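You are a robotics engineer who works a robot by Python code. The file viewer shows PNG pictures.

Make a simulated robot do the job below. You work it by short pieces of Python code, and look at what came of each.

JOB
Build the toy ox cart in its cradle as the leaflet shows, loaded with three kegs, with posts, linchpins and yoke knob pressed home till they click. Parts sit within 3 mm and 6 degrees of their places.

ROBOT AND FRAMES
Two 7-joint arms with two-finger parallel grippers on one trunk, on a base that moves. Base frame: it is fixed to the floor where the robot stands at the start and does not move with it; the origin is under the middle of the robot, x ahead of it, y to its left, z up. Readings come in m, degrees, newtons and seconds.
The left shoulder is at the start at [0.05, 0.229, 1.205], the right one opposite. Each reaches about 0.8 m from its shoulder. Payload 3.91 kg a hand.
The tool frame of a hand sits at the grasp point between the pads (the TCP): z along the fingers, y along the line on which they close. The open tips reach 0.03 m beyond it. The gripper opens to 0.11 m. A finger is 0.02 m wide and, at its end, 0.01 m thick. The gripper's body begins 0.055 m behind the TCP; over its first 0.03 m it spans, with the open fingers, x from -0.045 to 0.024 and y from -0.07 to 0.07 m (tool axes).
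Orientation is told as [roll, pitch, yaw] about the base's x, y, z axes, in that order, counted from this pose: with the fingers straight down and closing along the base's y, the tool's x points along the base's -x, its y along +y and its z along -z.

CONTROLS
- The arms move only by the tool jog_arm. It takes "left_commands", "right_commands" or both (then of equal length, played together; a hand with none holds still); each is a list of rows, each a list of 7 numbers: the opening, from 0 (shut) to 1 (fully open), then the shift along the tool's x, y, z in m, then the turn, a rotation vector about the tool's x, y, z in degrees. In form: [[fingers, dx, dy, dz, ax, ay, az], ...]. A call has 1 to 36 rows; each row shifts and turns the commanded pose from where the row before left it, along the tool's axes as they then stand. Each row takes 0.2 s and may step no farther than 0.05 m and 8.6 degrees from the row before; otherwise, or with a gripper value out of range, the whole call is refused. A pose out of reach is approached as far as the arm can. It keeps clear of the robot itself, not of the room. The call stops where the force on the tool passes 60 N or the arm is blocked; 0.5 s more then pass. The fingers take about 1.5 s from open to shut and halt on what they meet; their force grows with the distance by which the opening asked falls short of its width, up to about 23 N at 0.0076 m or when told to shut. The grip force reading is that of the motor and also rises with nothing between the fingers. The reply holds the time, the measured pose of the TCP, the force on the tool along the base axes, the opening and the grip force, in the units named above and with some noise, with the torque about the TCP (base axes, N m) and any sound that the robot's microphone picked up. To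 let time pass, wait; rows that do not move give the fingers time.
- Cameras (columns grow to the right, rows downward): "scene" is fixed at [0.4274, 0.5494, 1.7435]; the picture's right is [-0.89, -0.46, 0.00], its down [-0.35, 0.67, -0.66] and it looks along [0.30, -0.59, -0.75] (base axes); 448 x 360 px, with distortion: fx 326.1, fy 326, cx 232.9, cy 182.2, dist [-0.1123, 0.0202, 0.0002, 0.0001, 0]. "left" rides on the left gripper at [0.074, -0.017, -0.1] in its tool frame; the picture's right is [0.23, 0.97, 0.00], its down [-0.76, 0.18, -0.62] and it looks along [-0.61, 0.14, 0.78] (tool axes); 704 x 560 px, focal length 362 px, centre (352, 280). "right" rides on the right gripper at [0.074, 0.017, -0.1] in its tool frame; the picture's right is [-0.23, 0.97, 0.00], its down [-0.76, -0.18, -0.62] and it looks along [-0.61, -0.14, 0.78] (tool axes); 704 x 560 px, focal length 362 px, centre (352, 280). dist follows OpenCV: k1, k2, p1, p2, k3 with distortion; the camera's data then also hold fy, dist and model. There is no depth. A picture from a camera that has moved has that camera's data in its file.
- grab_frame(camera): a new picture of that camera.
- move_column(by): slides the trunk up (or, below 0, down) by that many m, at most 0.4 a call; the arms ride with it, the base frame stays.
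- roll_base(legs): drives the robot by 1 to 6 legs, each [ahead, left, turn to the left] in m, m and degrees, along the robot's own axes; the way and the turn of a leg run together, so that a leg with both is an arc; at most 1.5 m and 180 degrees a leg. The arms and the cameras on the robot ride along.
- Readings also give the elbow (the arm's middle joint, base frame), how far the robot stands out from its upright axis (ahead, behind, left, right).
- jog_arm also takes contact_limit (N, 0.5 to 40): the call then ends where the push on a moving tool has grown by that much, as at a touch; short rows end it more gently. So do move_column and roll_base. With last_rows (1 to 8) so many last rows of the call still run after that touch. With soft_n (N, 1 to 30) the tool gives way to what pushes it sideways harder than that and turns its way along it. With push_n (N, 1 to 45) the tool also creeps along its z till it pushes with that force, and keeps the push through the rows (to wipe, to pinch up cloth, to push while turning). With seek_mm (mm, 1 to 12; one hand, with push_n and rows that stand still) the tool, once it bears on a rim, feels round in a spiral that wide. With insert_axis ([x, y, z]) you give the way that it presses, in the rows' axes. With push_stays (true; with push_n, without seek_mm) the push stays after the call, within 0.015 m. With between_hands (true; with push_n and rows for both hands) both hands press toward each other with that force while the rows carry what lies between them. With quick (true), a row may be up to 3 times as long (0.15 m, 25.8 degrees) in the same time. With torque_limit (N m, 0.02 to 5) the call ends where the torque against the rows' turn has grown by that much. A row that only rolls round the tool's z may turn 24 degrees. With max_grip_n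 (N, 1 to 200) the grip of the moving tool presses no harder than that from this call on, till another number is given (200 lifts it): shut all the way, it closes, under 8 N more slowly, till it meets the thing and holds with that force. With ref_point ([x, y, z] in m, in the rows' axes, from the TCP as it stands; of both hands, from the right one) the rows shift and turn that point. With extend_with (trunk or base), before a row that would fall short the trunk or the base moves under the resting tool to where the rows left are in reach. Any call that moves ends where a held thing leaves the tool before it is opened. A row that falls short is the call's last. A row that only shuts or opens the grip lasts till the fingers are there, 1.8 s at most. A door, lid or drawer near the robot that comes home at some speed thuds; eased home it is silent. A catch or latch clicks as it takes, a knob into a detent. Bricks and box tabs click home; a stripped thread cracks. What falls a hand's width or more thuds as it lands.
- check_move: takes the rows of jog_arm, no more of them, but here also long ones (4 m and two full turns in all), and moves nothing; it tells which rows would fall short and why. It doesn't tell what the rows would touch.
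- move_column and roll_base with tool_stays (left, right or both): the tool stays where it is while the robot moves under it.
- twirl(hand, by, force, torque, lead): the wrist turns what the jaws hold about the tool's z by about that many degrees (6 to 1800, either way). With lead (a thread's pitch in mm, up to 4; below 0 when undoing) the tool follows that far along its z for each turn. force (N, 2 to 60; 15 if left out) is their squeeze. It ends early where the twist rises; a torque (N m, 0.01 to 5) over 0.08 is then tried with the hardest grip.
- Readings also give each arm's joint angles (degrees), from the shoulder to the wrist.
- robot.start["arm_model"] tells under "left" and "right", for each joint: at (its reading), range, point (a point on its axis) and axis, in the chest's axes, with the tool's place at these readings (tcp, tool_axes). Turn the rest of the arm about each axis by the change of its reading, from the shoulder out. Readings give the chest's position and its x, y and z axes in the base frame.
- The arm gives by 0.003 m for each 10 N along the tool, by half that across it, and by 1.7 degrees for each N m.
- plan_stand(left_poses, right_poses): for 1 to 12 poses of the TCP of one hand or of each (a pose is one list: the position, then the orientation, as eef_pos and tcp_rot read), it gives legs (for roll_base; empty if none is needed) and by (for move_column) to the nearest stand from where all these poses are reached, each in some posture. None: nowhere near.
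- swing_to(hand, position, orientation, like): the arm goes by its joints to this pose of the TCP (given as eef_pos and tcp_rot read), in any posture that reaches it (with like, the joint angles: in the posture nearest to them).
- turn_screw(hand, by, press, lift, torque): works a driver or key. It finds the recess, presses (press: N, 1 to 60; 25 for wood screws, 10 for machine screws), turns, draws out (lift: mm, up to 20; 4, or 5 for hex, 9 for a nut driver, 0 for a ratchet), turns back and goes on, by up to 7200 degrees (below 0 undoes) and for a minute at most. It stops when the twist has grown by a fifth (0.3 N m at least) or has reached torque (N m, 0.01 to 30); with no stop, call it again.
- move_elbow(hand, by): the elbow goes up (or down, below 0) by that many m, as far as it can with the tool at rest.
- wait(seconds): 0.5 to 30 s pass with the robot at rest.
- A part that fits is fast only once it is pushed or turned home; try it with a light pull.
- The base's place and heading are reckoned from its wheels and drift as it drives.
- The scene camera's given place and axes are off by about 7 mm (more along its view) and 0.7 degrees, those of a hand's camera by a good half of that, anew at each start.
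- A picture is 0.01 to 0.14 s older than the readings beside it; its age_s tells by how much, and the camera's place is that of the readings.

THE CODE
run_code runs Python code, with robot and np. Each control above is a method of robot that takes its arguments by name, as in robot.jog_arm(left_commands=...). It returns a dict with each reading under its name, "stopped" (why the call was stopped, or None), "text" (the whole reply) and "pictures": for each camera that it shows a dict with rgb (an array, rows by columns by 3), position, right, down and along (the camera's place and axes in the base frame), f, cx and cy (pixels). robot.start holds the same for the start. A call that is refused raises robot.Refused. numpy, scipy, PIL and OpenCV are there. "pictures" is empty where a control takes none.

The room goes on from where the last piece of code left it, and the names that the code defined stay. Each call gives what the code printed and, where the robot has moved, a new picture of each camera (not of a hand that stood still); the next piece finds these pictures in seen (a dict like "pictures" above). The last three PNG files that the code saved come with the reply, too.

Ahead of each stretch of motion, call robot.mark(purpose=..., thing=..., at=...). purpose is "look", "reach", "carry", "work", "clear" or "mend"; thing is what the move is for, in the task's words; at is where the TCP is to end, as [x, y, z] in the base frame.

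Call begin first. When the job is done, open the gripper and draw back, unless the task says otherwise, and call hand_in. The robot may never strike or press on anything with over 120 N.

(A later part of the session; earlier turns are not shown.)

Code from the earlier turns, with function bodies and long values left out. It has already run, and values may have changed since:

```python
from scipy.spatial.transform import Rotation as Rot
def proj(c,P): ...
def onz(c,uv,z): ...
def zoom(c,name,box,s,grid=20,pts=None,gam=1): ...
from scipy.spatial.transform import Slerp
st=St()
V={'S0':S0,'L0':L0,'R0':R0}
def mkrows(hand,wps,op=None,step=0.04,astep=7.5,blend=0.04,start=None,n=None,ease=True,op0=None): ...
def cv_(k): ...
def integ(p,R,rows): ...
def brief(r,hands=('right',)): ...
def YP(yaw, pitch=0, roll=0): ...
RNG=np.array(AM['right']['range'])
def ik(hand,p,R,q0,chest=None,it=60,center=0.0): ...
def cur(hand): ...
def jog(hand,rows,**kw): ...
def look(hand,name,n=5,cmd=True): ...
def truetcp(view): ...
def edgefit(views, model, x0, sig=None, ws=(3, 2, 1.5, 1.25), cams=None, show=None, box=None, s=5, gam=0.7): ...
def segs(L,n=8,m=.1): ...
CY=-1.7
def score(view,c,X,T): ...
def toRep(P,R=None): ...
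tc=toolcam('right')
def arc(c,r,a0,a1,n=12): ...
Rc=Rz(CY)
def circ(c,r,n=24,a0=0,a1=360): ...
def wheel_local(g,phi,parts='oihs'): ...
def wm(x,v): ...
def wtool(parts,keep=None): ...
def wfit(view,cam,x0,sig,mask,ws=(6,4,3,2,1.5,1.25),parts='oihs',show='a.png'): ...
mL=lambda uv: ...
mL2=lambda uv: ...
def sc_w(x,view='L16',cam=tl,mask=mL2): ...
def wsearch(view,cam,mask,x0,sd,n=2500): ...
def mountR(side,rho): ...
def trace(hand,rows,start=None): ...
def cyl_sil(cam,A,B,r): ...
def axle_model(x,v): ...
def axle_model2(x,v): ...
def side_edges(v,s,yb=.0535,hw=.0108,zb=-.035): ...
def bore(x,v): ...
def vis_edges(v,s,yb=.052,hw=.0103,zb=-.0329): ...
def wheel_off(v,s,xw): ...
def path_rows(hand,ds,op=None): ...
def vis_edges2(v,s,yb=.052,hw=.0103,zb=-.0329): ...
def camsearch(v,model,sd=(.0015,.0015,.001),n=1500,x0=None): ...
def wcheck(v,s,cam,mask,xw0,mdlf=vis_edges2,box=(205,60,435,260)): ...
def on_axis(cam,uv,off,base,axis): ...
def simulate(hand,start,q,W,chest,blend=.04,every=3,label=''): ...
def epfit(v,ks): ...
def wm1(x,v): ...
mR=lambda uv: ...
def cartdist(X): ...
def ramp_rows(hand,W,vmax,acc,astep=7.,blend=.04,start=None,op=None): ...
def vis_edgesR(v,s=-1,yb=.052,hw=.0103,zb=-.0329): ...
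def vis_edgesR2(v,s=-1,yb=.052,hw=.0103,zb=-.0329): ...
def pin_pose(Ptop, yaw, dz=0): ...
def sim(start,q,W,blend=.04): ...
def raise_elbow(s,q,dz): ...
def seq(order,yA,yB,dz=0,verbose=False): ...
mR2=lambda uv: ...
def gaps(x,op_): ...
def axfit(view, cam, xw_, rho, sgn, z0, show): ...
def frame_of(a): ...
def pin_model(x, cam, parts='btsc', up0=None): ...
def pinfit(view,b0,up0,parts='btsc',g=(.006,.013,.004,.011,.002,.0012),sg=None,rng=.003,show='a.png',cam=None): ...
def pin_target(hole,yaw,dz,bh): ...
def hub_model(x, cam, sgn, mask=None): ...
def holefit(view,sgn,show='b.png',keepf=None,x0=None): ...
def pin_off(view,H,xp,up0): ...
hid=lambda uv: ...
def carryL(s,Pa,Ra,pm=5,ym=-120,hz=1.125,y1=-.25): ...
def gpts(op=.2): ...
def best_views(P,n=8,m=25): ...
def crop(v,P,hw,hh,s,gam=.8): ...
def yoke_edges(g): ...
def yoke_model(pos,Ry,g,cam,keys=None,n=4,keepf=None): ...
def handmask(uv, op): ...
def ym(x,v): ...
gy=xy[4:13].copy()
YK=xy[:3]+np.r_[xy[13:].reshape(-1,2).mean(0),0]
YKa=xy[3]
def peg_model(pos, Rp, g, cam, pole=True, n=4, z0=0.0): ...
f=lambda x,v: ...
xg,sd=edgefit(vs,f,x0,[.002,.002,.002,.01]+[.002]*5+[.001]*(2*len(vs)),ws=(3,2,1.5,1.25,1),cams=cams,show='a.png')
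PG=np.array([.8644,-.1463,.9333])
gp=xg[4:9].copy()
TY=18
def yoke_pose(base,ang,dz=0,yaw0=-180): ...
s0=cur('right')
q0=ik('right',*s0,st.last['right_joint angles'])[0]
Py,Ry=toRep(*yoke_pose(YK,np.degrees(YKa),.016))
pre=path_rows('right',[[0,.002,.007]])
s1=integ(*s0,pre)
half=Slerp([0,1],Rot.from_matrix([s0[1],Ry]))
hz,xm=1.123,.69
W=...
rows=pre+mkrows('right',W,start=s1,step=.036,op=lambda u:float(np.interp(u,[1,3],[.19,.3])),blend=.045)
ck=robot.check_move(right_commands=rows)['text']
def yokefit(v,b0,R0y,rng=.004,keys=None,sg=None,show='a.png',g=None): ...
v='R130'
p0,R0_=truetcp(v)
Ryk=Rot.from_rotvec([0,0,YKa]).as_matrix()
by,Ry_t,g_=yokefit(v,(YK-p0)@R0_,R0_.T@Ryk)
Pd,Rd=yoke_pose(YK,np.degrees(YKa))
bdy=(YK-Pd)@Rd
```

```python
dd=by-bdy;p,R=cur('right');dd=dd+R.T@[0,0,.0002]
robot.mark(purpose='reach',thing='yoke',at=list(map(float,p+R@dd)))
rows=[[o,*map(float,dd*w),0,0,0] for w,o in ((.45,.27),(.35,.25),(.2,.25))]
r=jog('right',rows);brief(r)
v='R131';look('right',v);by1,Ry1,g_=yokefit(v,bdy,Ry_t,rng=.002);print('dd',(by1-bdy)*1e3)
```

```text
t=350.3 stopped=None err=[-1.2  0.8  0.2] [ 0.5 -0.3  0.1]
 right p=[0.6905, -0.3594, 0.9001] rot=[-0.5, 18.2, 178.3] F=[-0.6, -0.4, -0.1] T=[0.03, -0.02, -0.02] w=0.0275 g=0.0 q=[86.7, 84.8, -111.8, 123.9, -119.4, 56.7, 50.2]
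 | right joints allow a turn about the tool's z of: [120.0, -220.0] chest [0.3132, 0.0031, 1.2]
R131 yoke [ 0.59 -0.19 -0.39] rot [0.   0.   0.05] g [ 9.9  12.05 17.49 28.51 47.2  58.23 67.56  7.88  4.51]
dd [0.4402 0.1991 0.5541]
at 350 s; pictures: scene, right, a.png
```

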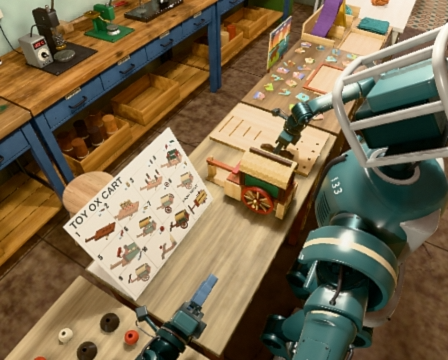

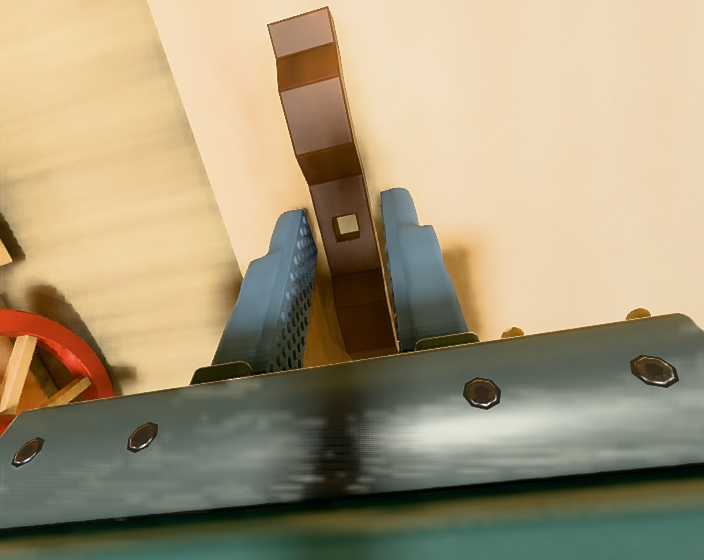

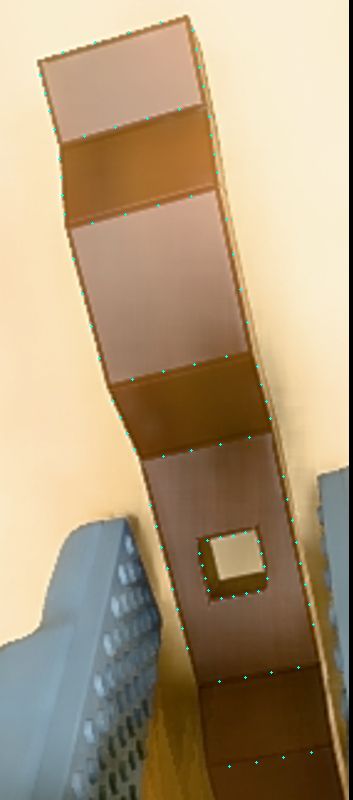

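```python
r=jog('right',[[0,0,0,0,0,0,0]]);brief(r)
v='R132';look('right',v);kk=lambda k:k[0]=='h' or (k[0]=='t' and k[2]>=5) or (k[0]=='c' and k[2]>=4)
by2,Ry2,g_=yokefit(v,by1,Ry1,rng=.001,keys=kk,sg=[.002,.002,.0007,.02,.02,.02]+[.0001]*9,g=g_);print(by2*1e3)
# plan the carry
def ytarget(base,dz,by_,Ry_):
    # tool pose that puts the held yoke level, across the cart, its underside centre dz over 'base'
    Rw=Rc@Rot.from_euler('z',90,degrees=True).as_matrix()@Ry_.T;return np.array(base)+[0,0,dz]-Rw@by_,Rw
Pp,Rp=toRep(*ytarget(PG,.019+.008,by2,Ry2));print(Pp,np.degrees(Rot.from_matrix(Rp@YP(-90+CY,TY).T).as_rotvec()))
s0=cur('right');pre=path_rows('right',[[0,0,z] for z in (.002,.004,.007)]);s1=integ(*s0,pre);half=Slerp([0,1],Rot.from_matrix([s0[1],Rp]))
W=[(s1[0]+[0,0,.04],s0[1]),([.83,-.26,1.005],half(.7).as_matrix()),(Pp+[0,0,.018],Rp),(Pp,Rp)]
rows=pre+ramp_rows('right',W,.028,.3,start=s1,astep=6.5);tr=trace('right',rows)
YP_=np.array([[x,y,z] for x in np.linspace(-.068,.068,9) for y in (-.01,.01) for z in (0,.02)])@Ry2.T+by2
print(len(rows),[int(1e3*cartdist(p_+np.vstack([gpts(.18),YP_])@R_x.T)) for p_,R_x in tr])
print([((p_+YP_@R_x.T)[:,2].min().round(3),(p_+YP_@R_x.T)[:,1].max().round(3),(p_+gpts(.18)@R_x.T)[:,1].max().round(3)) for p_,R_x in tr[-9:]])
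print(robot.check_move(right_commands=rows)['text'])
```

```text
t=351.1 stopped=None err=[-1.2  0.8  0.2] [ 0.5 -0.3  0.1]
 right p=[0.6905, -0.3594, 0.9] rot=[-0.5, 18.2, 178.2] F=[0.5, -0.3, -0.6] T=[0.04, -0.01, 0.02] w=0.0195 g=22.6 q=[86.7, 84.8, -111.8, 123.9, -119.4, 56.7, 50.3]
 | left_mean force: [-0.12, -0.05, 0.05]
 | right_mean force: [0.24, 0.14, 0.01]
 | right joints allow a turn about the tool's z of: [120.0, -220.0] chest [0.3132, 0.0032, 1.2]
R132 yoke [-0.01  0.    0.07] rot [ 0.08 -0.   -0.1 ] g [ 9.91 12.06 17.49 28.52 47.19 58.23 67.56  7.88  4.54]
[-2.0163  0.1968 34.5801]
[ 0.8651 -0.1531  0.9938] [0.2064 0.379  0.3204]
21 [57, 59, 62, 67, 78, 88, 78, 69, 61, 54, 47, 41, 36, 30, 21, 10, 7, 9, 16, 21, 21]
[(np.float64(0.96), np.float64(-0.218), np.float64(-0.224)), (np.float64(0.965), np.float64(-0.202), np.float64(-0.208)), (np.float64(0.969), np.float64(-0.183), np.float64(-0.191)), (np.float64(0.972), np.float64(-0.162), np.float64(-0.17)), (np.float64(0.974), np.float64(-0.136), np.float64(-0.144)), (np.float64(0.976), np.float64(-0.11), np.float64(-0.119)), (np.float64(0.976), np.float64(-0.088), np.float64(-0.096)), (np.float64(0.969), np.float64(-0.076), np.float64(-0.084)), (np.float64(0.96), np.float64(-0.076), np.float64(-0.084))]
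every row is in reach
at 351 s; pictures: scene, right, a.png
```

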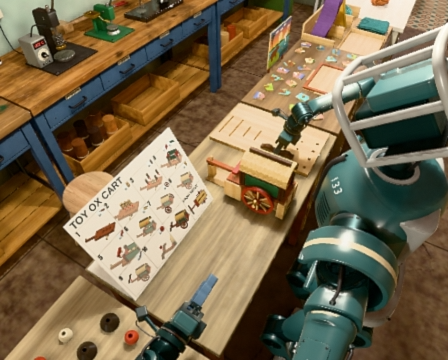

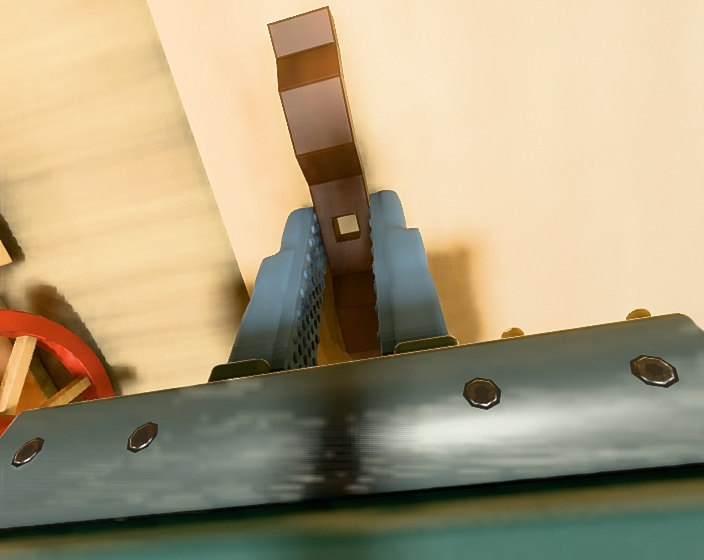

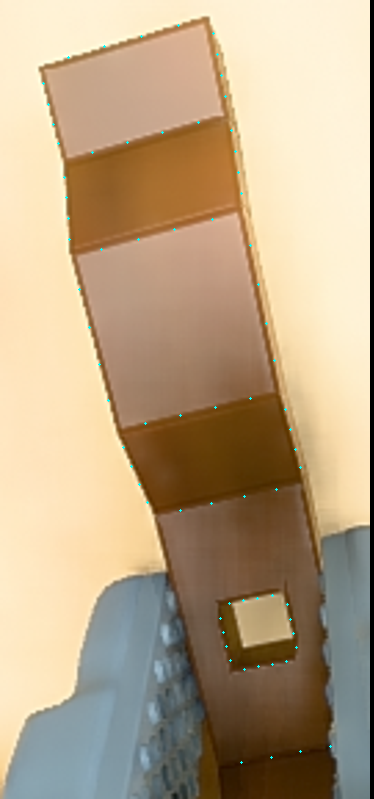

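```python
W=[(s1[0]+[0,0,.04],s0[1]),([.85,-.265,1.005],half(.7).as_matrix()),(Pp+[0,0,.018],Rp),(Pp,Rp)]
rows=pre+ramp_rows('right',W,.028,.3,start=s1,astep=6.5)
ck=robot.check_move(right_commands=rows)['text'];print(len(rows),ck)
if 'every row is in reach' in ck:
    robot.mark(purpose='carry',thing='yoke',at=list(map(float,Pp-[0,0,.026])))
    r=jog('right',rows);brief(r)
    v='R133';look('right',v);cam=cv_(v)
    X,T=peg_model(PG,Rc,gp,cam);zoom(V[v],'a.png',(250,130,450,330),4.5,20,pts=proj(cam,X),gam=.8);zoom(V[v],'b.png',(310,190,380,260),12,10,gam=.8)
```

```text
21 every row is in reach
t=355.7 stopped=None err=[0.8 0.5 1.9] [ 0.4 -0.1 -0. ]
 right p=[0.8652, -0.1527, 0.9952] rot=[-0.2, 18.6, -91.6] F=[-0.2, -1.0, -0.3] T=[0.01, 0.01, 0.0] w=0.0195 g=23.2 q=[89.7, 36.6, -95.1, 77.1, -74.5, 72.8, -50.6]
 | right joints allow a turn about the tool's z of: [230.0, -120.0] chest [0.3126, 0.0034, 1.2043]
at 356 s; pictures: scene, right, a.png, b.png
```

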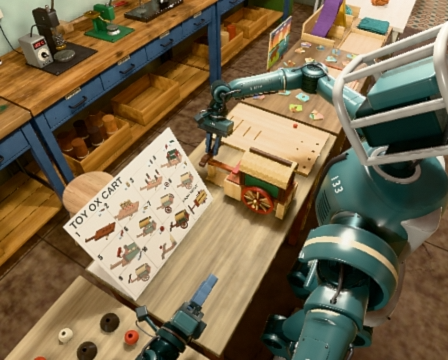

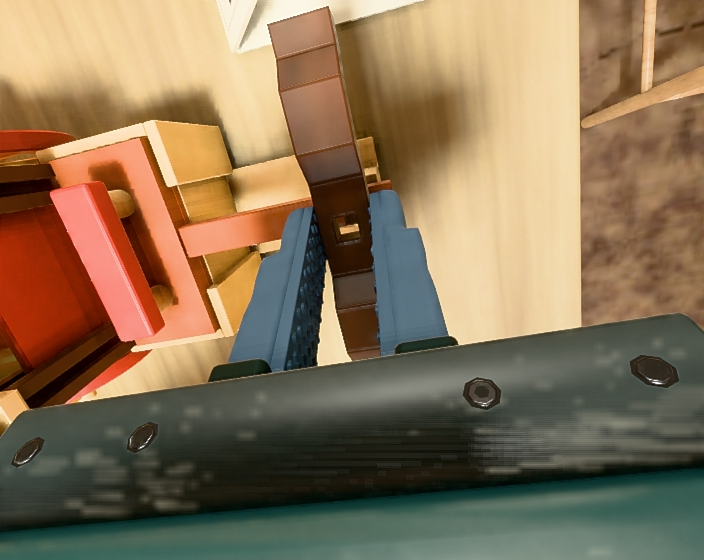

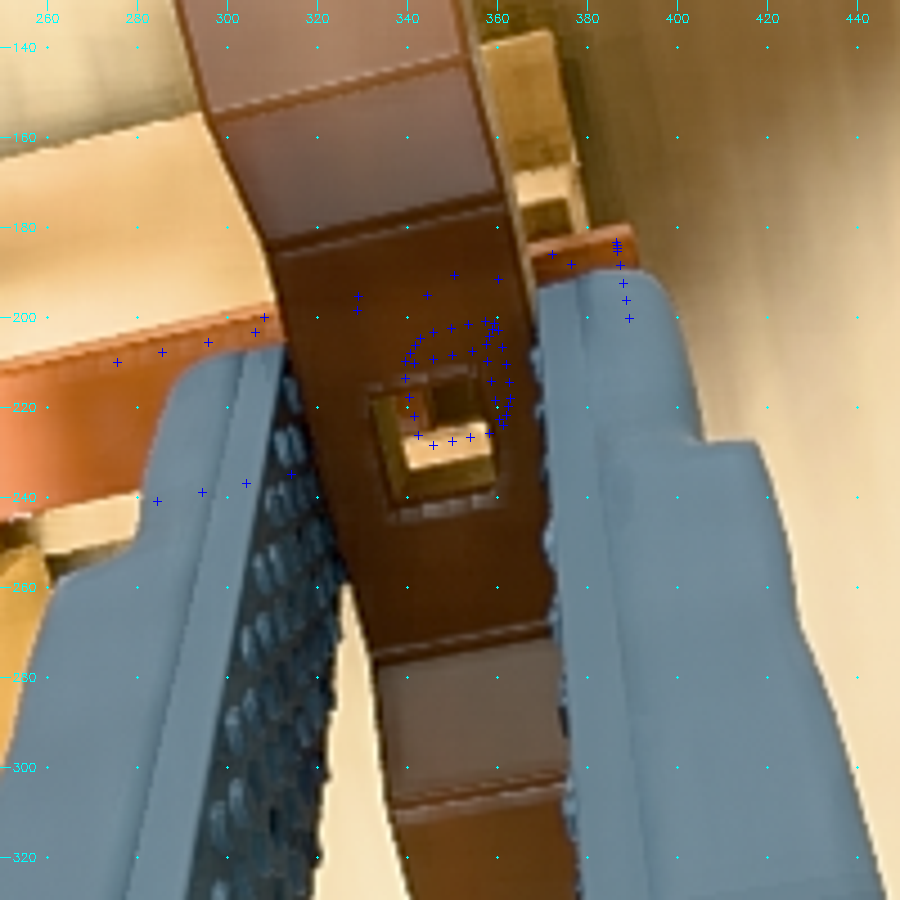

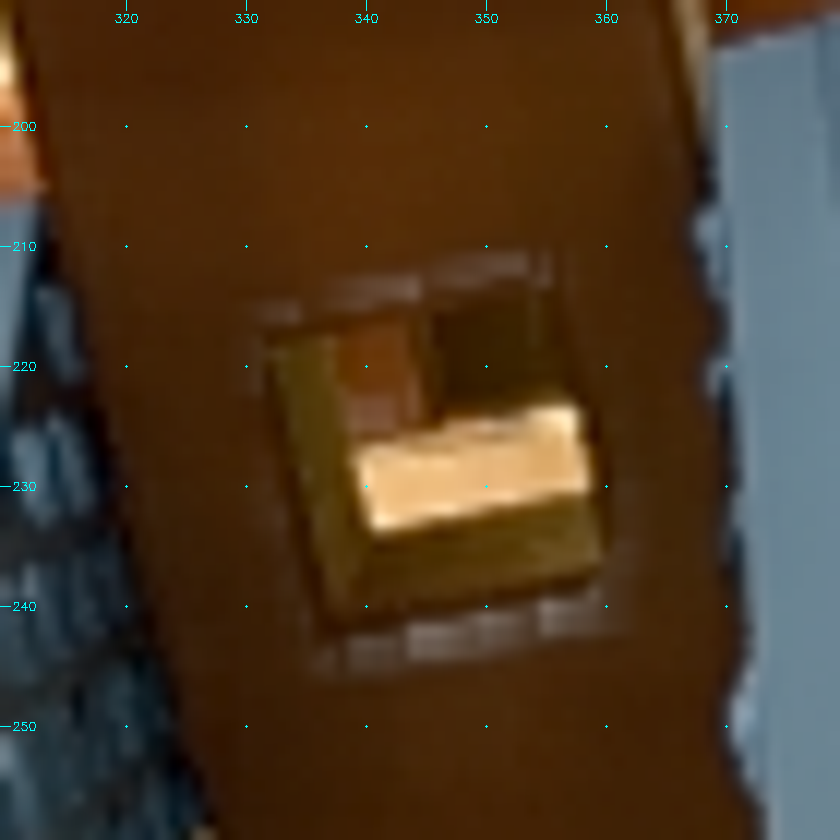

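```python
def thru(v,name='b.png',pts=None,box=(325,205,370,250),s=18):
    zoom(V[v],name,box,s,5,pts=pts,gam=.5)
v='R133';by3,Ry3,g_=yokefit(v,by2,Ry2,rng=0,keys=kk,sg=[.001,.001,.0005,.02,.02,.02]+[.0001]*9,g=g_)
p0,R0_=truetcp(v);hb=np.array([[sx*.0045,sy*.0045,z] for z in (0,.012) for sx in (-1,1) for sy in (-1,1)])@Ry3.T+by3
pk=np.array([[sx*.00395,sy*.00395,.019] for sx in (-1,1) for sy in (-1,1)])@Rc.T+PG
print(proj(tc,hb).round(1));print(proj(cv_(v),pk).round(1));thru(v,pts=np.vstack([proj(tc,hb)]))
print('hole bottom world',p0+R0_@by3,'yoke axes in cart frame',np.degrees(Rot.from_matrix(Rc.T@R0_@Ry3@Rot.from_euler('z',-90,degrees=True).as_matrix()).as_rotvec()))
```

```text
R133 yoke [-0.17 -0.18  0.34] rot [-0.19  0.14  0.11] g [ 9.92 12.07 17.52 28.55 47.2  58.19 67.59  7.88  4.55]
[[362.6 230.4]
 [340.8 234.7]
 [357.8 208.3]
 [335.7 213. ]
 [360.7 238. ]
 [337.2 242.6]
 [355.5 214.2]
 [331.5 219.1]]
[[343.1 229.1]
 [338.9 211. ]
 [361.1 225.4]
 [357.2 207.1]]
hole bottom world [ 0.865  -0.146   0.9618] yoke axes in cart frame [ 0.2628 -0.3451  0.0025]
at 356 s; pictures: a.png, b.png
```

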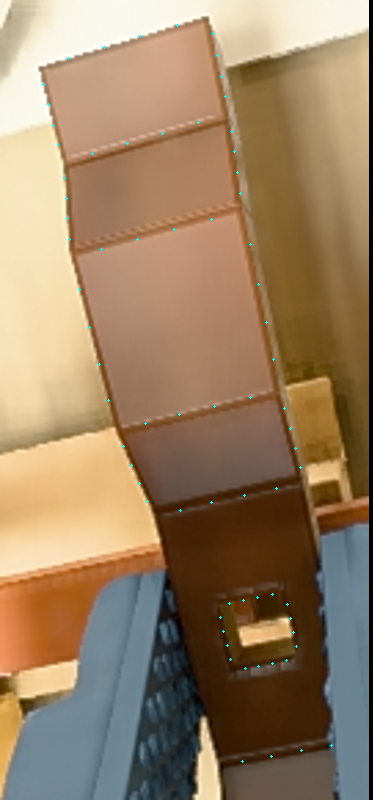

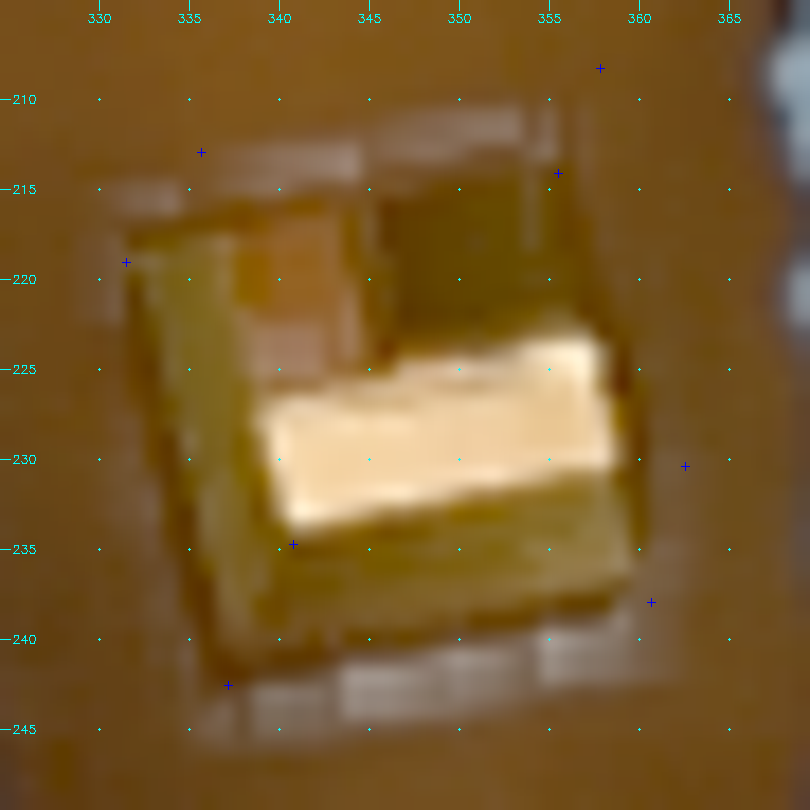

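```python
def peg_from_corner(v,uv,z=None):
    return onz(cv_(v),uv,z or PG[2]+.019)+Rc@[.00395,.00395,0]
def yoke_off(v,P,by_):
    p0,R0_=truetcp(v);d=(P-(p0+R0_@by_))@Rc;print('peg top - hole bottom, cart axes',(d*1e3).round(2));return d
by4=(by2+by3)/2
P=peg_from_corner(v,(345.7,224.8));print(P);d=yoke_off(v,P,by4)
# pole and bed edges
def pole_model(x,v):
    pos=PG+Rc@x[:3];Rp=Rc@Rot.from_rotvec([0,0,x[3]]).as_matrix();pw,pe,pt=.0079,.0174,.013
    L=[[[-.085,pw,-pt],[-.025,pw,-pt]],[[-.085,-pw,0],[-.04,-pw,0]],[[.012,pw,-pt],[pe,pw,-pt]],[[pe,pw,-pt],[pe,pw,0]],[[pe,pw,0],[pe,pw-.002,0]]]
    return segs([np.array(l)@Rp.T+pos for l in L],8,.1)
x,sd=edgefit([v],pole_model,[.001,.001,0,0],[.002,.002,.0007,.01],ws=(3,2,1.5,1.25),show='a.png');print(x*1e3,sd*1e3);d2=yoke_off(v,PG+Rc@x[:3]+[0,0,.019],by4)
```

```text
[ 0.866  -0.1448  0.9523]
peg top - hole bottom, cart axes [ 1.04  1.14 -9.36]
[ 1.7355  1.4921 -0.031  -0.136 ] [0.1217 0.1233 0.669  2.2253]
peg top - hole bottom, cart axes [ 1.26  1.06 -9.39]
at 356 s; pictures: a.png
```

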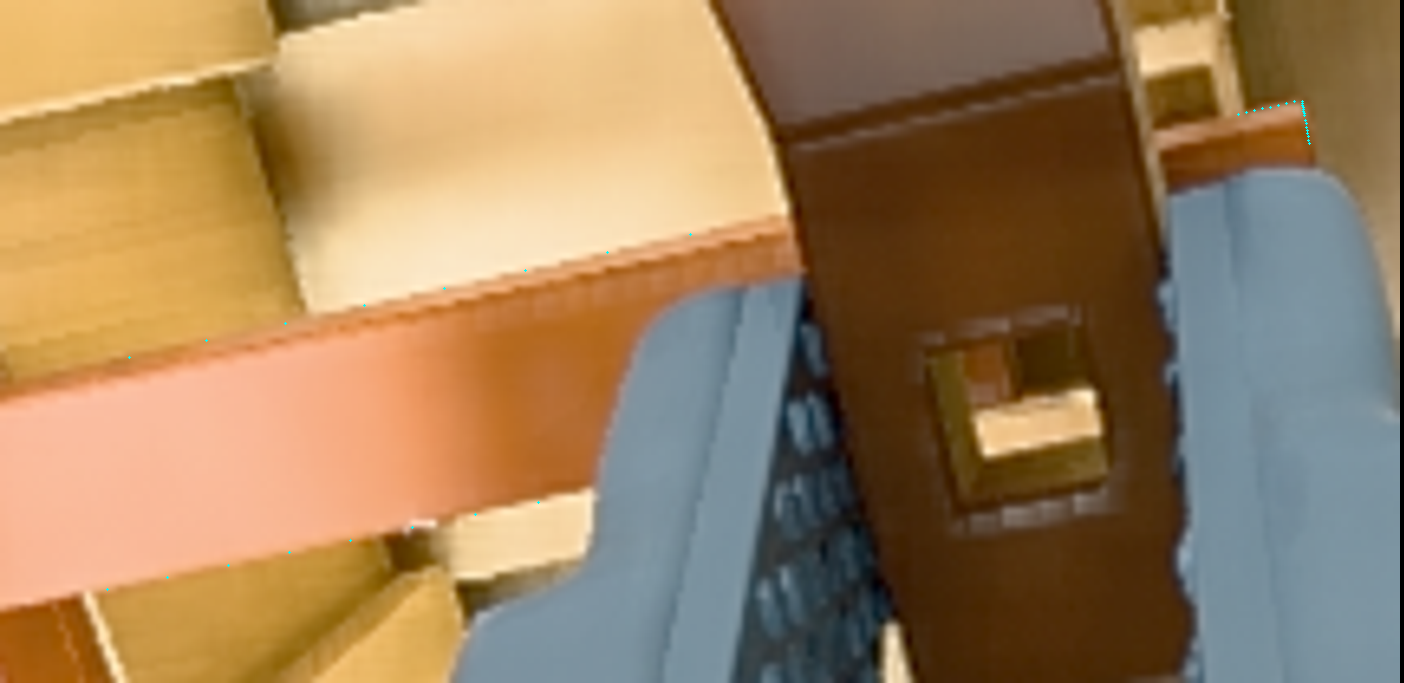

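```python
xpole=x.copy();dm=(d+d2)/2;dv=Rc@np.array([dm[0],dm[1],dm[2]+.002])
r=jog('right',path_rows('right',[dv*w for w in (.45,.35,.2)]));brief(r)
v='R134';look('right',v)
xpole,sd=edgefit([v],pole_model,xpole,[.002,.002,.0005,.01],ws=(3,2,1.5,1.25),show='a.png');print(xpole*1e3,sd*1e3);d2=yoke_off(v,PG+Rc@xpole[:3]+[0,0,.019],by4)
hb=np.array([[sx*.0045,sy*.0045,z] for z in (0,.012) for sx in (-1,1) for sy in (-1,1)])@Ry3.T+by4
pk=np.array([[sx*.00395,sy*.00395,.019] for sx in (-1,1) for sy in (-1,1)])@Rc.T+PG+Rc@xpole[:3]
print(proj(tc,hb[:4]).round(1),proj(cv_(v),pk).round(1));thru(v,pts=np.vstack([proj(tc,hb[:4]),proj(cv_(v),pk)]))
```

```text
t=356.6 stopped=None err=[0.6 0.  1.9] [ 0.4 -0.1 -0.2]
 right p=[0.8672, -0.1525, 0.9883] rot=[-0.2, 18.6, -91.7] F=[-0.6, -0.5, -0.6] T=[-0.01, 0.02, -0.01] w=0.0195 g=23.2 q=[89.1, 36.3, -95.3, 76.7, -74.9, 72.2, -50.9]
 | right joints allow a turn about the tool's z of: [230.0, -120.0] chest [0.3126, 0.0035, 1.2043]
[ 1.9652  1.6274 -0.1049 -2.833 ] [0.1162 0.1136 0.4859 2.0755]
peg top - hole bottom, cart axes [ 0.1   0.53 -2.24]
[[362.3 230.2]
 [340.6 234.5]
 [357.6 208.1]
 [335.5 212.7]] [[342.2 230.4]
 [337.7 211.5]
 [361.  226.5]
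 [356.8 207.4]]
at 357 s; pictures: scene, right, a.png, b.png
```

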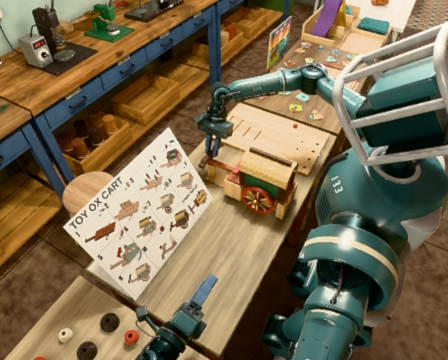

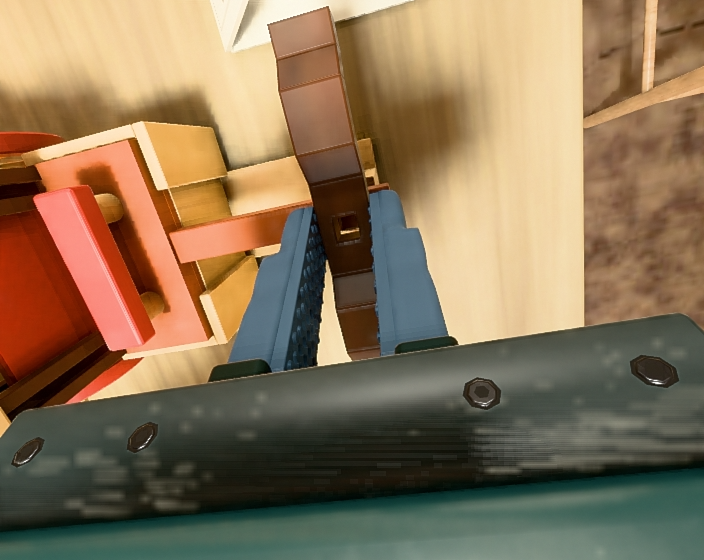

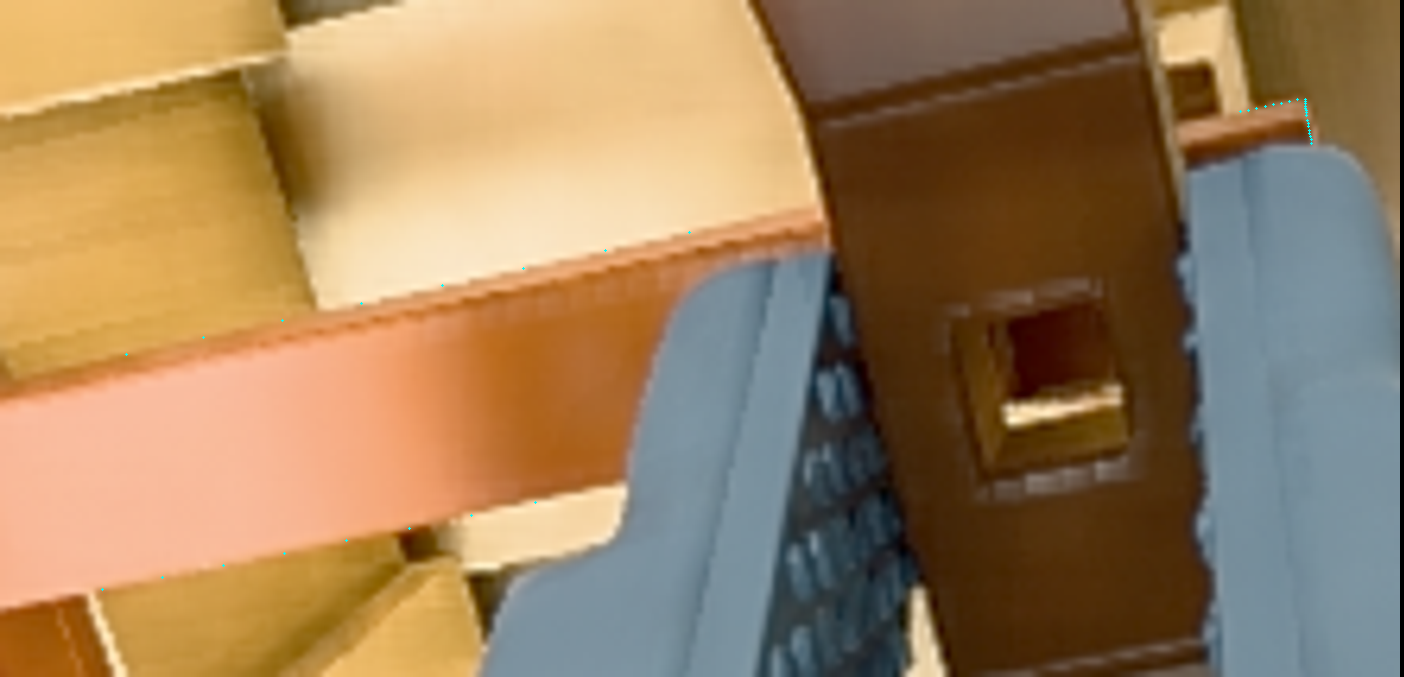

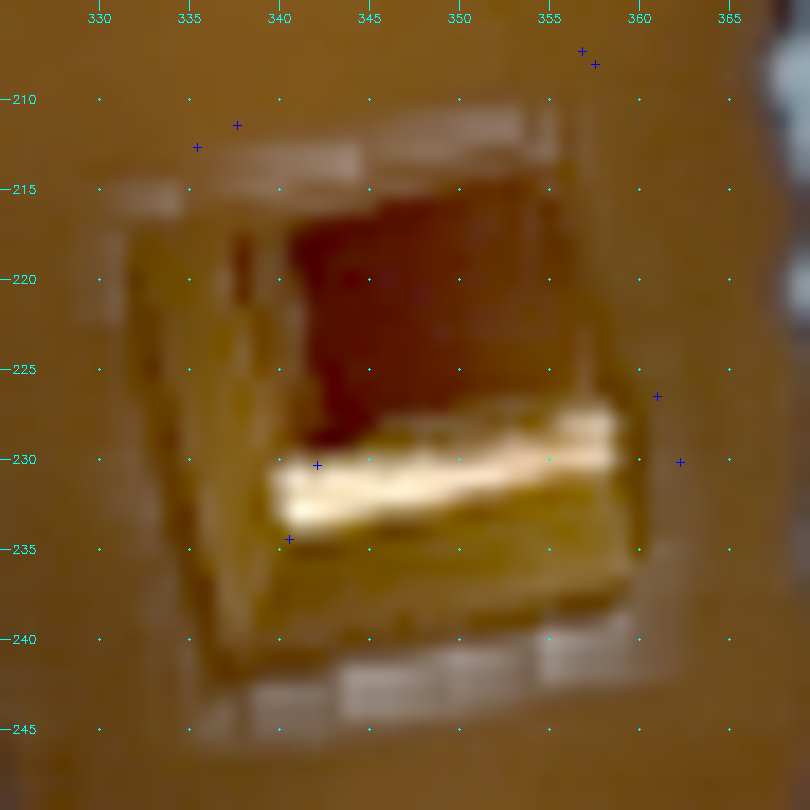

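```python
ds=[Rc@np.array([.0001,.00055,-.0008])]+[[0,0,-.0009]]*2+[[0,0,-.0012]]*2
r=jog('right',path_rows('right',ds)+[[0,0,0,0,0,0,0]]*2,contact_limit=3);brief(r)
v='R135';look('right',v)
xpole,sd=edgefit([v],pole_model,xpole,[.002,.002,.0005,.01],ws=(3,2,1.5,1.25));print(xpole*1e3,sd*1e3);d2=yoke_off(v,PG+Rc@xpole[:3]+[0,0,.019],by4)
pk=np.array([[sx*.00395,sy*.00395,.019] for sx in (-1,1) for sy in (-1,1)])@Rc.T+PG+Rc@xpole[:3]
thru(v,pts=np.vstack([proj(tc,hb[:4]),proj(cv_(v),pk)]))
```

```text
t=358.1 stopped=None err=[ 0.5 -0.6  1.6] [ 0.5 -0.1 -0.2]
 right p=[0.8665, -0.1511, 0.9838] rot=[-0.2, 18.6, -91.7] F=[-1.0, -0.6, -0.8] T=[0.0, 0.04, 0.0] w=0.0195 g=23.2 q=[88.6, 36.1, -95.4, 76.5, -75.1, 71.7, -51.0]
 | left_mean force: [-0.22, -0.15, -0.03]
 | right_mean force: [0.27, -0.17, -0.53]
 | right joints allow a turn about the tool's z of: [230.0, -120.0] chest [0.3126, 0.0036, 1.2043]
[ 1.8093  1.5435 -0.1282 -0.4047] [0.1316 0.117  0.4847 2.1229]
peg top - hole bottom, cart axes [ 0.16 -0.18  2.68]
at 358 s; pictures: scene, right, b.png
```

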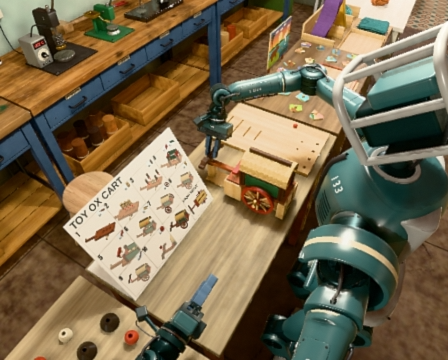

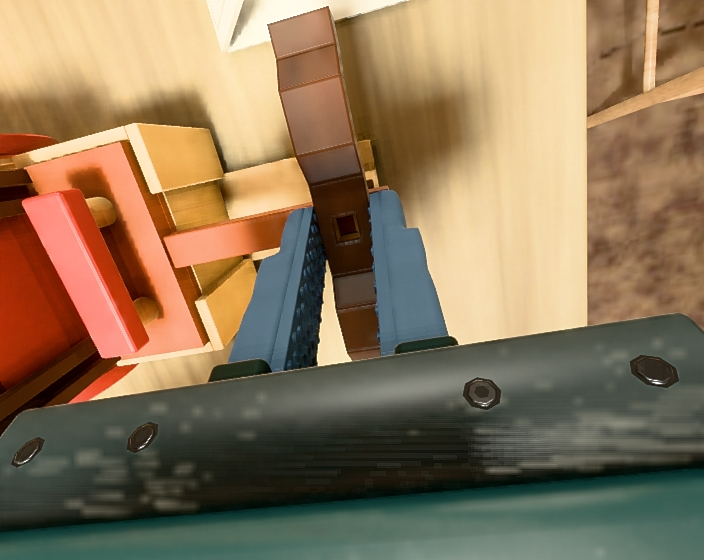

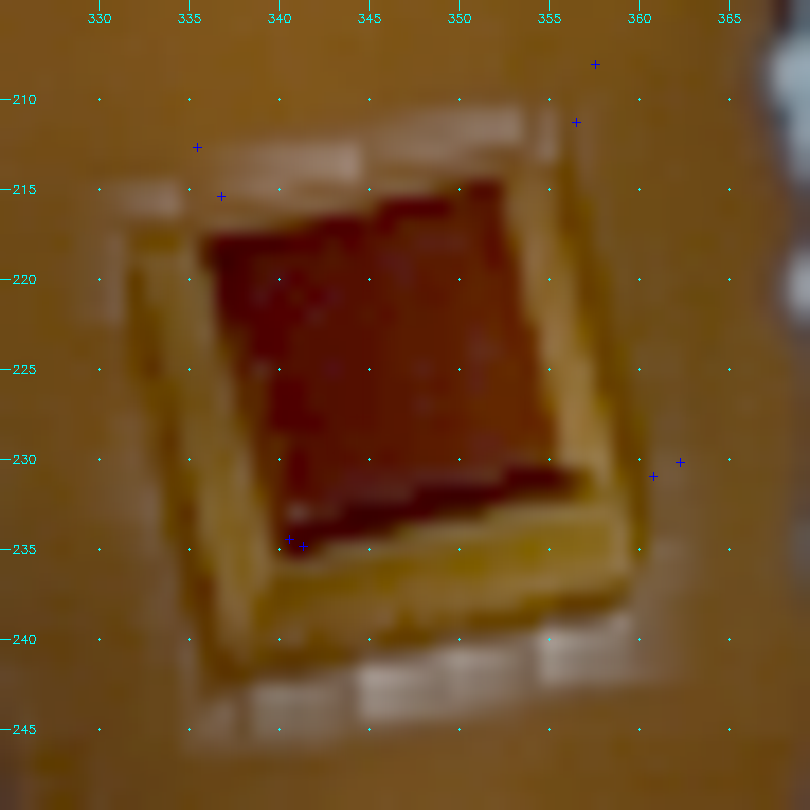

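```python
c0=cur('right');rows=path_rows('right',[[0,0,-z] for z in (.002,.003,.003,.003,.0025,.0015,.001,.001)])+[[0,0,0,0,0,0,0]]*2
r=jog('right',rows,contact_limit=4);brief(r)
v='R136';look('right',v)
xpole,sd=edgefit([v],pole_model,xpole,[.002,.002,.0005,.01],ws=(3,2,1.5,1.25));print(xpole*1e3,sd*1e3);d2=yoke_off(v,PG+Rc@xpole[:3]+[0,0,.019],by4)
pk=np.array([[sx*.00395,sy*.00395,.019] for sx in (-1,1) for sy in (-1,1)])@Rc.T+PG+Rc@xpole[:3]
thru(v,pts=np.vstack([proj(cv_(v),pk)]),box=(315,195,380,260),s=12)
```

```text
t=360.5 stopped=stopped in row 9 (right hand): the force on the tool changed by as much as was asked; the commanded pose now lies on the row's line, as far along as the tool got err=[-0.9  0.2  3.9] [ 0.4 -0.1 -0.2]
 right p=[0.8664, -0.1521, 0.9684] rot=[-0.2, 18.6, -91.7] F=[0.2, -0.8, -0.1] T=[0.0, 0.02, -0.01] w=0.0195 g=23.0 q=[87.0, 35.9, -95.7, 76.0, -75.8, 70.4, -51.5]
 | right joints allow a turn about the tool's z of: [230.0, -120.0]
 | stopped in row 9 (right hand): the force on the tool changed by as much as was asked; the commanded pose now lies on the row's line, as far along as the tool got chest [0.3126, 0.0036, 1.2043]
[ 3.7574  1.6088 -0.1209 -1.4133] [0.1616 0.156  0.4735 2.6807]
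peg top - hole bottom, cart axes [ 2.9  -0.11 17.08]
at 361 s; pictures: scene, right, b.png
```

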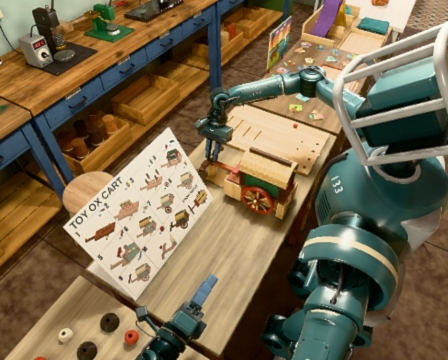

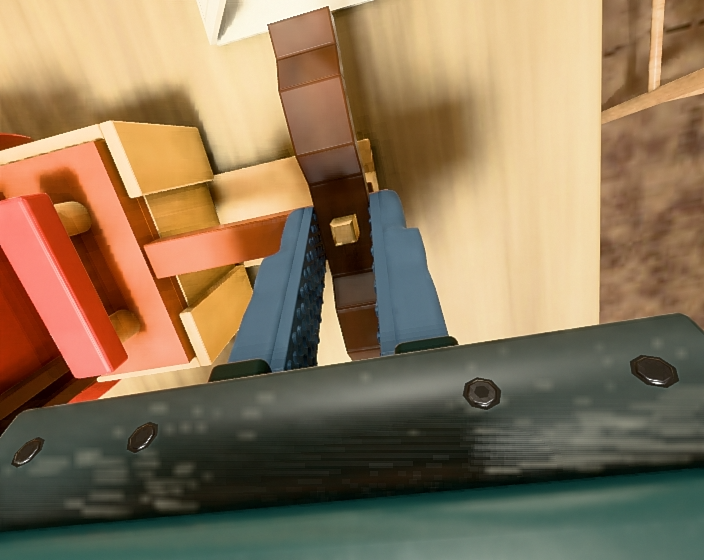

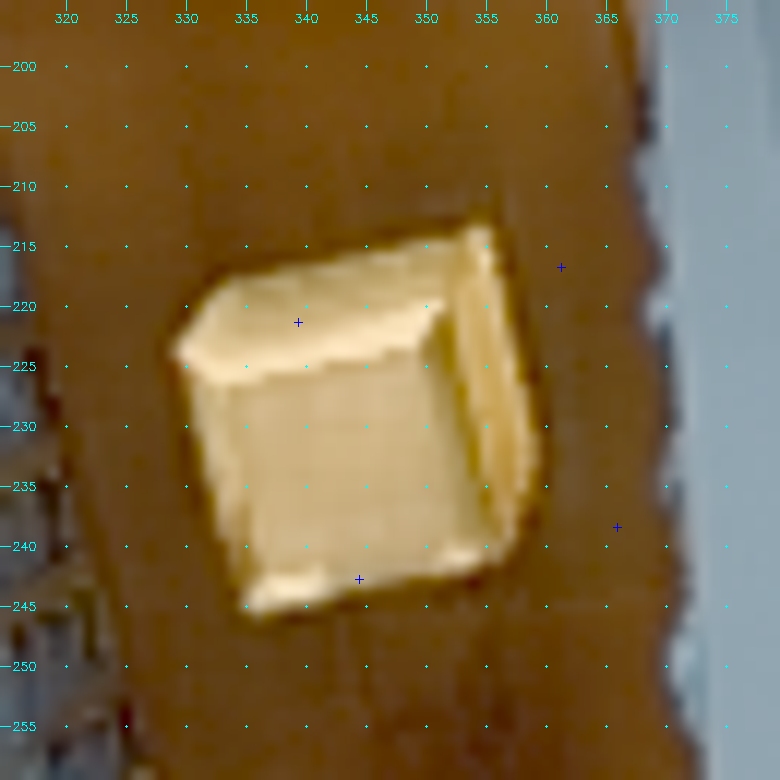

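```python
robot.mark(purpose='clear',thing='yoke',at=list(map(float,cur('right')[0])))
r=jog('right',[[.29,0,0,0,0,0,0]]);brief(r)
v='R137';look('right',v)
by5,Ry5,g_=yokefit(v,by3,Ry3,rng=.001,sg=[.001,.001,.001,.02,.02,.02]+[.0001]*9,g=g_,keys=lambda k:(k[0]=='t' and k[2]>=4) or (k[0]=='c' and k[2]>=3))
p0,R0_=truetcp(v);print('yoke underside',p0+R0_@by5,'axes',np.degrees(Rot.from_matrix(Rc.T@R0_@Ry5@Rot.from_euler('z',-90,degrees=True).as_matrix()).as_rotvec()))
thru(v,box=(315,195,380,260),s=12)
```

```text
t=361.1 stopped=None err=[-0.   0.  -0.1] [ 0.  0. -0.]
 right p=[0.8664, -0.1521, 0.9684] rot=[-0.2, 18.6, -91.7] F=[0.1, 0.5, -0.2] T=[0.01, 0.02, -0.04] w=0.0313 g=0.0 q=[87.0, 35.9, -95.7, 76.0, -75.8, 70.4, -51.5]
 | left_mean force: [-0.03, 0.18, 0.0]
 | right_mean force: [0.13, 0.1, -0.1]
 | right joints allow a turn about the tool's z of: [230.0, -120.0] chest [0.3126, 0.0036, 1.2043]
R137 yoke [-0.12 -0.1   0.61] rot [0.07 0.53 0.08] g [ 9.88 12.07 17.55 28.56 47.21 58.16 67.61  7.88  4.55]
yoke underside [ 0.8655 -0.1448  0.9358] axes [-0.2602 -0.2741 -0.0643]
at 361 s; pictures: scene, right, a.png, b.png
```

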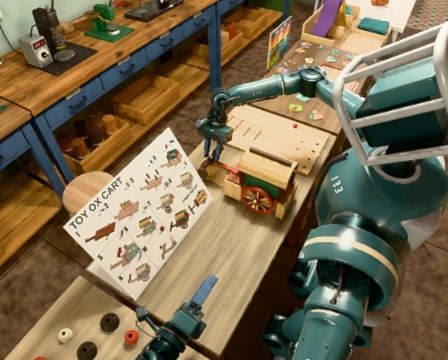

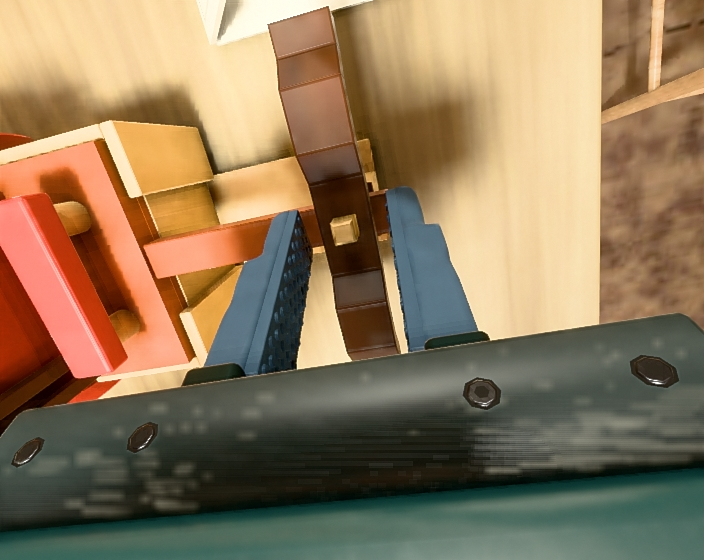

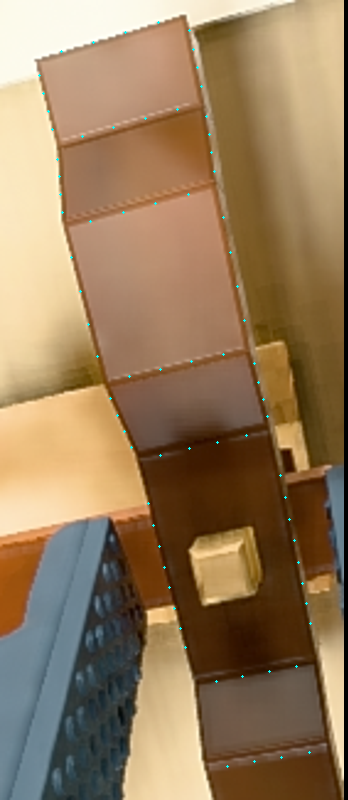

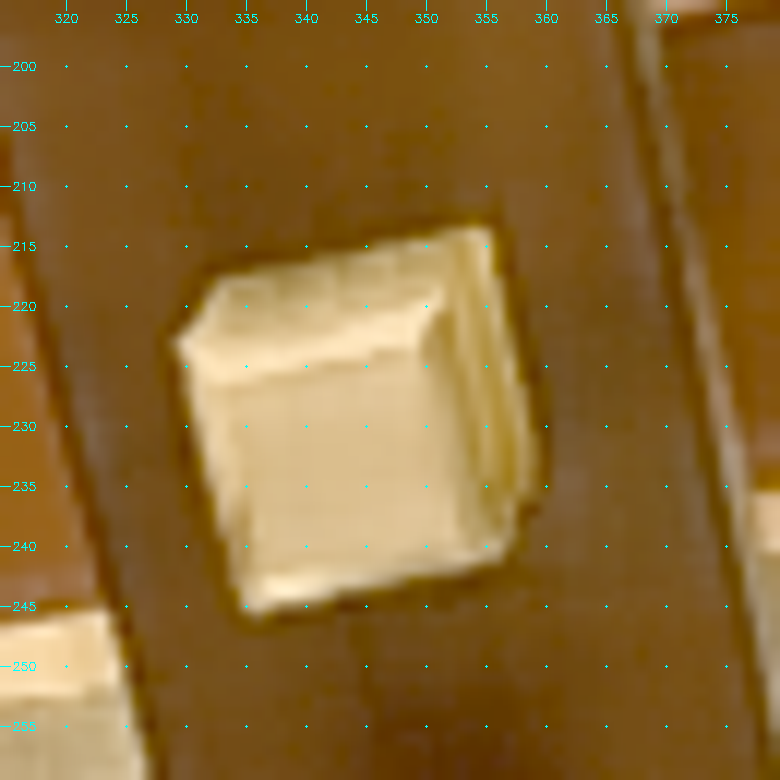

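```python
def pegtop_model(x,base,Ry_):
    # in the yoke's frame; x: dx,dy,top height, half size, chamfer, yaw
    a,c,h=x[3],x[4],x[2];Q=Rot.from_rotvec([0,0,x[5]]).as_matrix();C=np.array([[-1,-1],[1,-1],[1,1],[-1,1]]);L=[]
    for i in range(4):
        L.append([np.r_[C[i]*(a-c),h],np.r_[C[(i+1)%4]*(a-c),h]]);L.append([np.r_[C[i]*a,h-c],np.r_[C[(i+1)%4]*a,h-c]])
    return segs([(np.array(l)@Q.T+[x[0],x[1],0])@Ry_.T+base for l in L],6,.15)
xq,sd=edgefit([v],lambda x,v:pegtop_model(x,by5,Ry5),[0,0,.019,.004,.001,0],[.0006,.0006,.0002,.0001,.0002,.02],ws=(1.5,1.25,1),cams={v:tc},show='b.png');print((xq*1e3).round(2),(sd*1e3).round(2))
def knob_model(b,F,g,cam,parts='bcts'):
    r_,h1,rt,h=g;X=[];T=[];o_=(np.array(cam['position'])-b)@F;az=np.degrees(np.arctan2(o_[1],o_[0]))
    def add(a): X.append(a[0]@F.T+b);T.append(a[1]@F.T)
    if 'b' in parts: add(arc(np.zeros(3),r_,az-70,az+70,14))
    if 'c' in parts: add(circ([0,0,h1],r_,24))
    if 't' in parts: add(circ([0,0,h],rt,16))
    if 's' in parts:
        s_=segs(cyl_sil(cam,b,b+F[:,2]*h1,r_),4,.1);X.append(s_[0]);T.append(s_[1])
    return np.vstack(X),np.vstack(T)
vs=['R111','R8','R3','R2'];cams={v:cv_(v) for v in vs};x0=np.r_[.687,-.545,.8664,.0095,.011,.0055,.0145,np.zeros(8)]
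f=lambda x,v:knob_model(x[:3]+np.r_[x[7+2*vs.index(v):9+2*vs.index(v)],0],np.eye(3),x[3:7],cams[v])
for v_ in vs:
    i=vs.index(v_);b=max((score(v_,cams[v_],*f(x0+np.eye(len(x0))[7+2*i]*a+np.eye(len(x0))[8+2*i]*b_,v_)),a,b_) for a in np.arange(-.005,.0051,.0004) for b_ in np.arange(-.005,.0051,.0004));x0[7+2*i:9+2*i]=b[1:];print(v_,b)
xk,sd=edgefit(vs,f,x0,[.002,.002,.0004]+[.002]*4+[.002]*8,ws=(4,3,2,1.5,1.25,1),cams=cams,show='a.png');print((xk*1e3).round(2),(sd*1e3).round(2))
```

```text
[ 0.03  0.52 19.    3.97  0.83  2.09] [ 0.09  0.09  0.2   0.06  0.09 16.79]
R111 (np.float64(5.439425716492178), np.float64(0.0026000000000000034), np.float64(0.0010000000000000026))
R8 (np.float64(5.448714787064812), np.float64(0.0010000000000000026), np.float64(0.00020000000000000226))
R3 (np.float64(7.579435430981431), np.float64(0.00020000000000000226), np.float64(0.0006000000000000024))
R2 (np.float64(6.383534270052135), np.float64(0.0006000000000000024), np.float64(0.00020000000000000226))
[ 687.01 -544.93  866.33    9.38   11.77    5.51   15.99    2.88    0.62    0.94    0.5     0.04    0.78    0.56    0.19] [0.9  0.91 0.38 0.04 0.15 0.06 0.17 0.91 0.92 0.9  0.9  0.91 0.92 0.91 0.9 ]
at 361 s; pictures: b.png, a.png
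```

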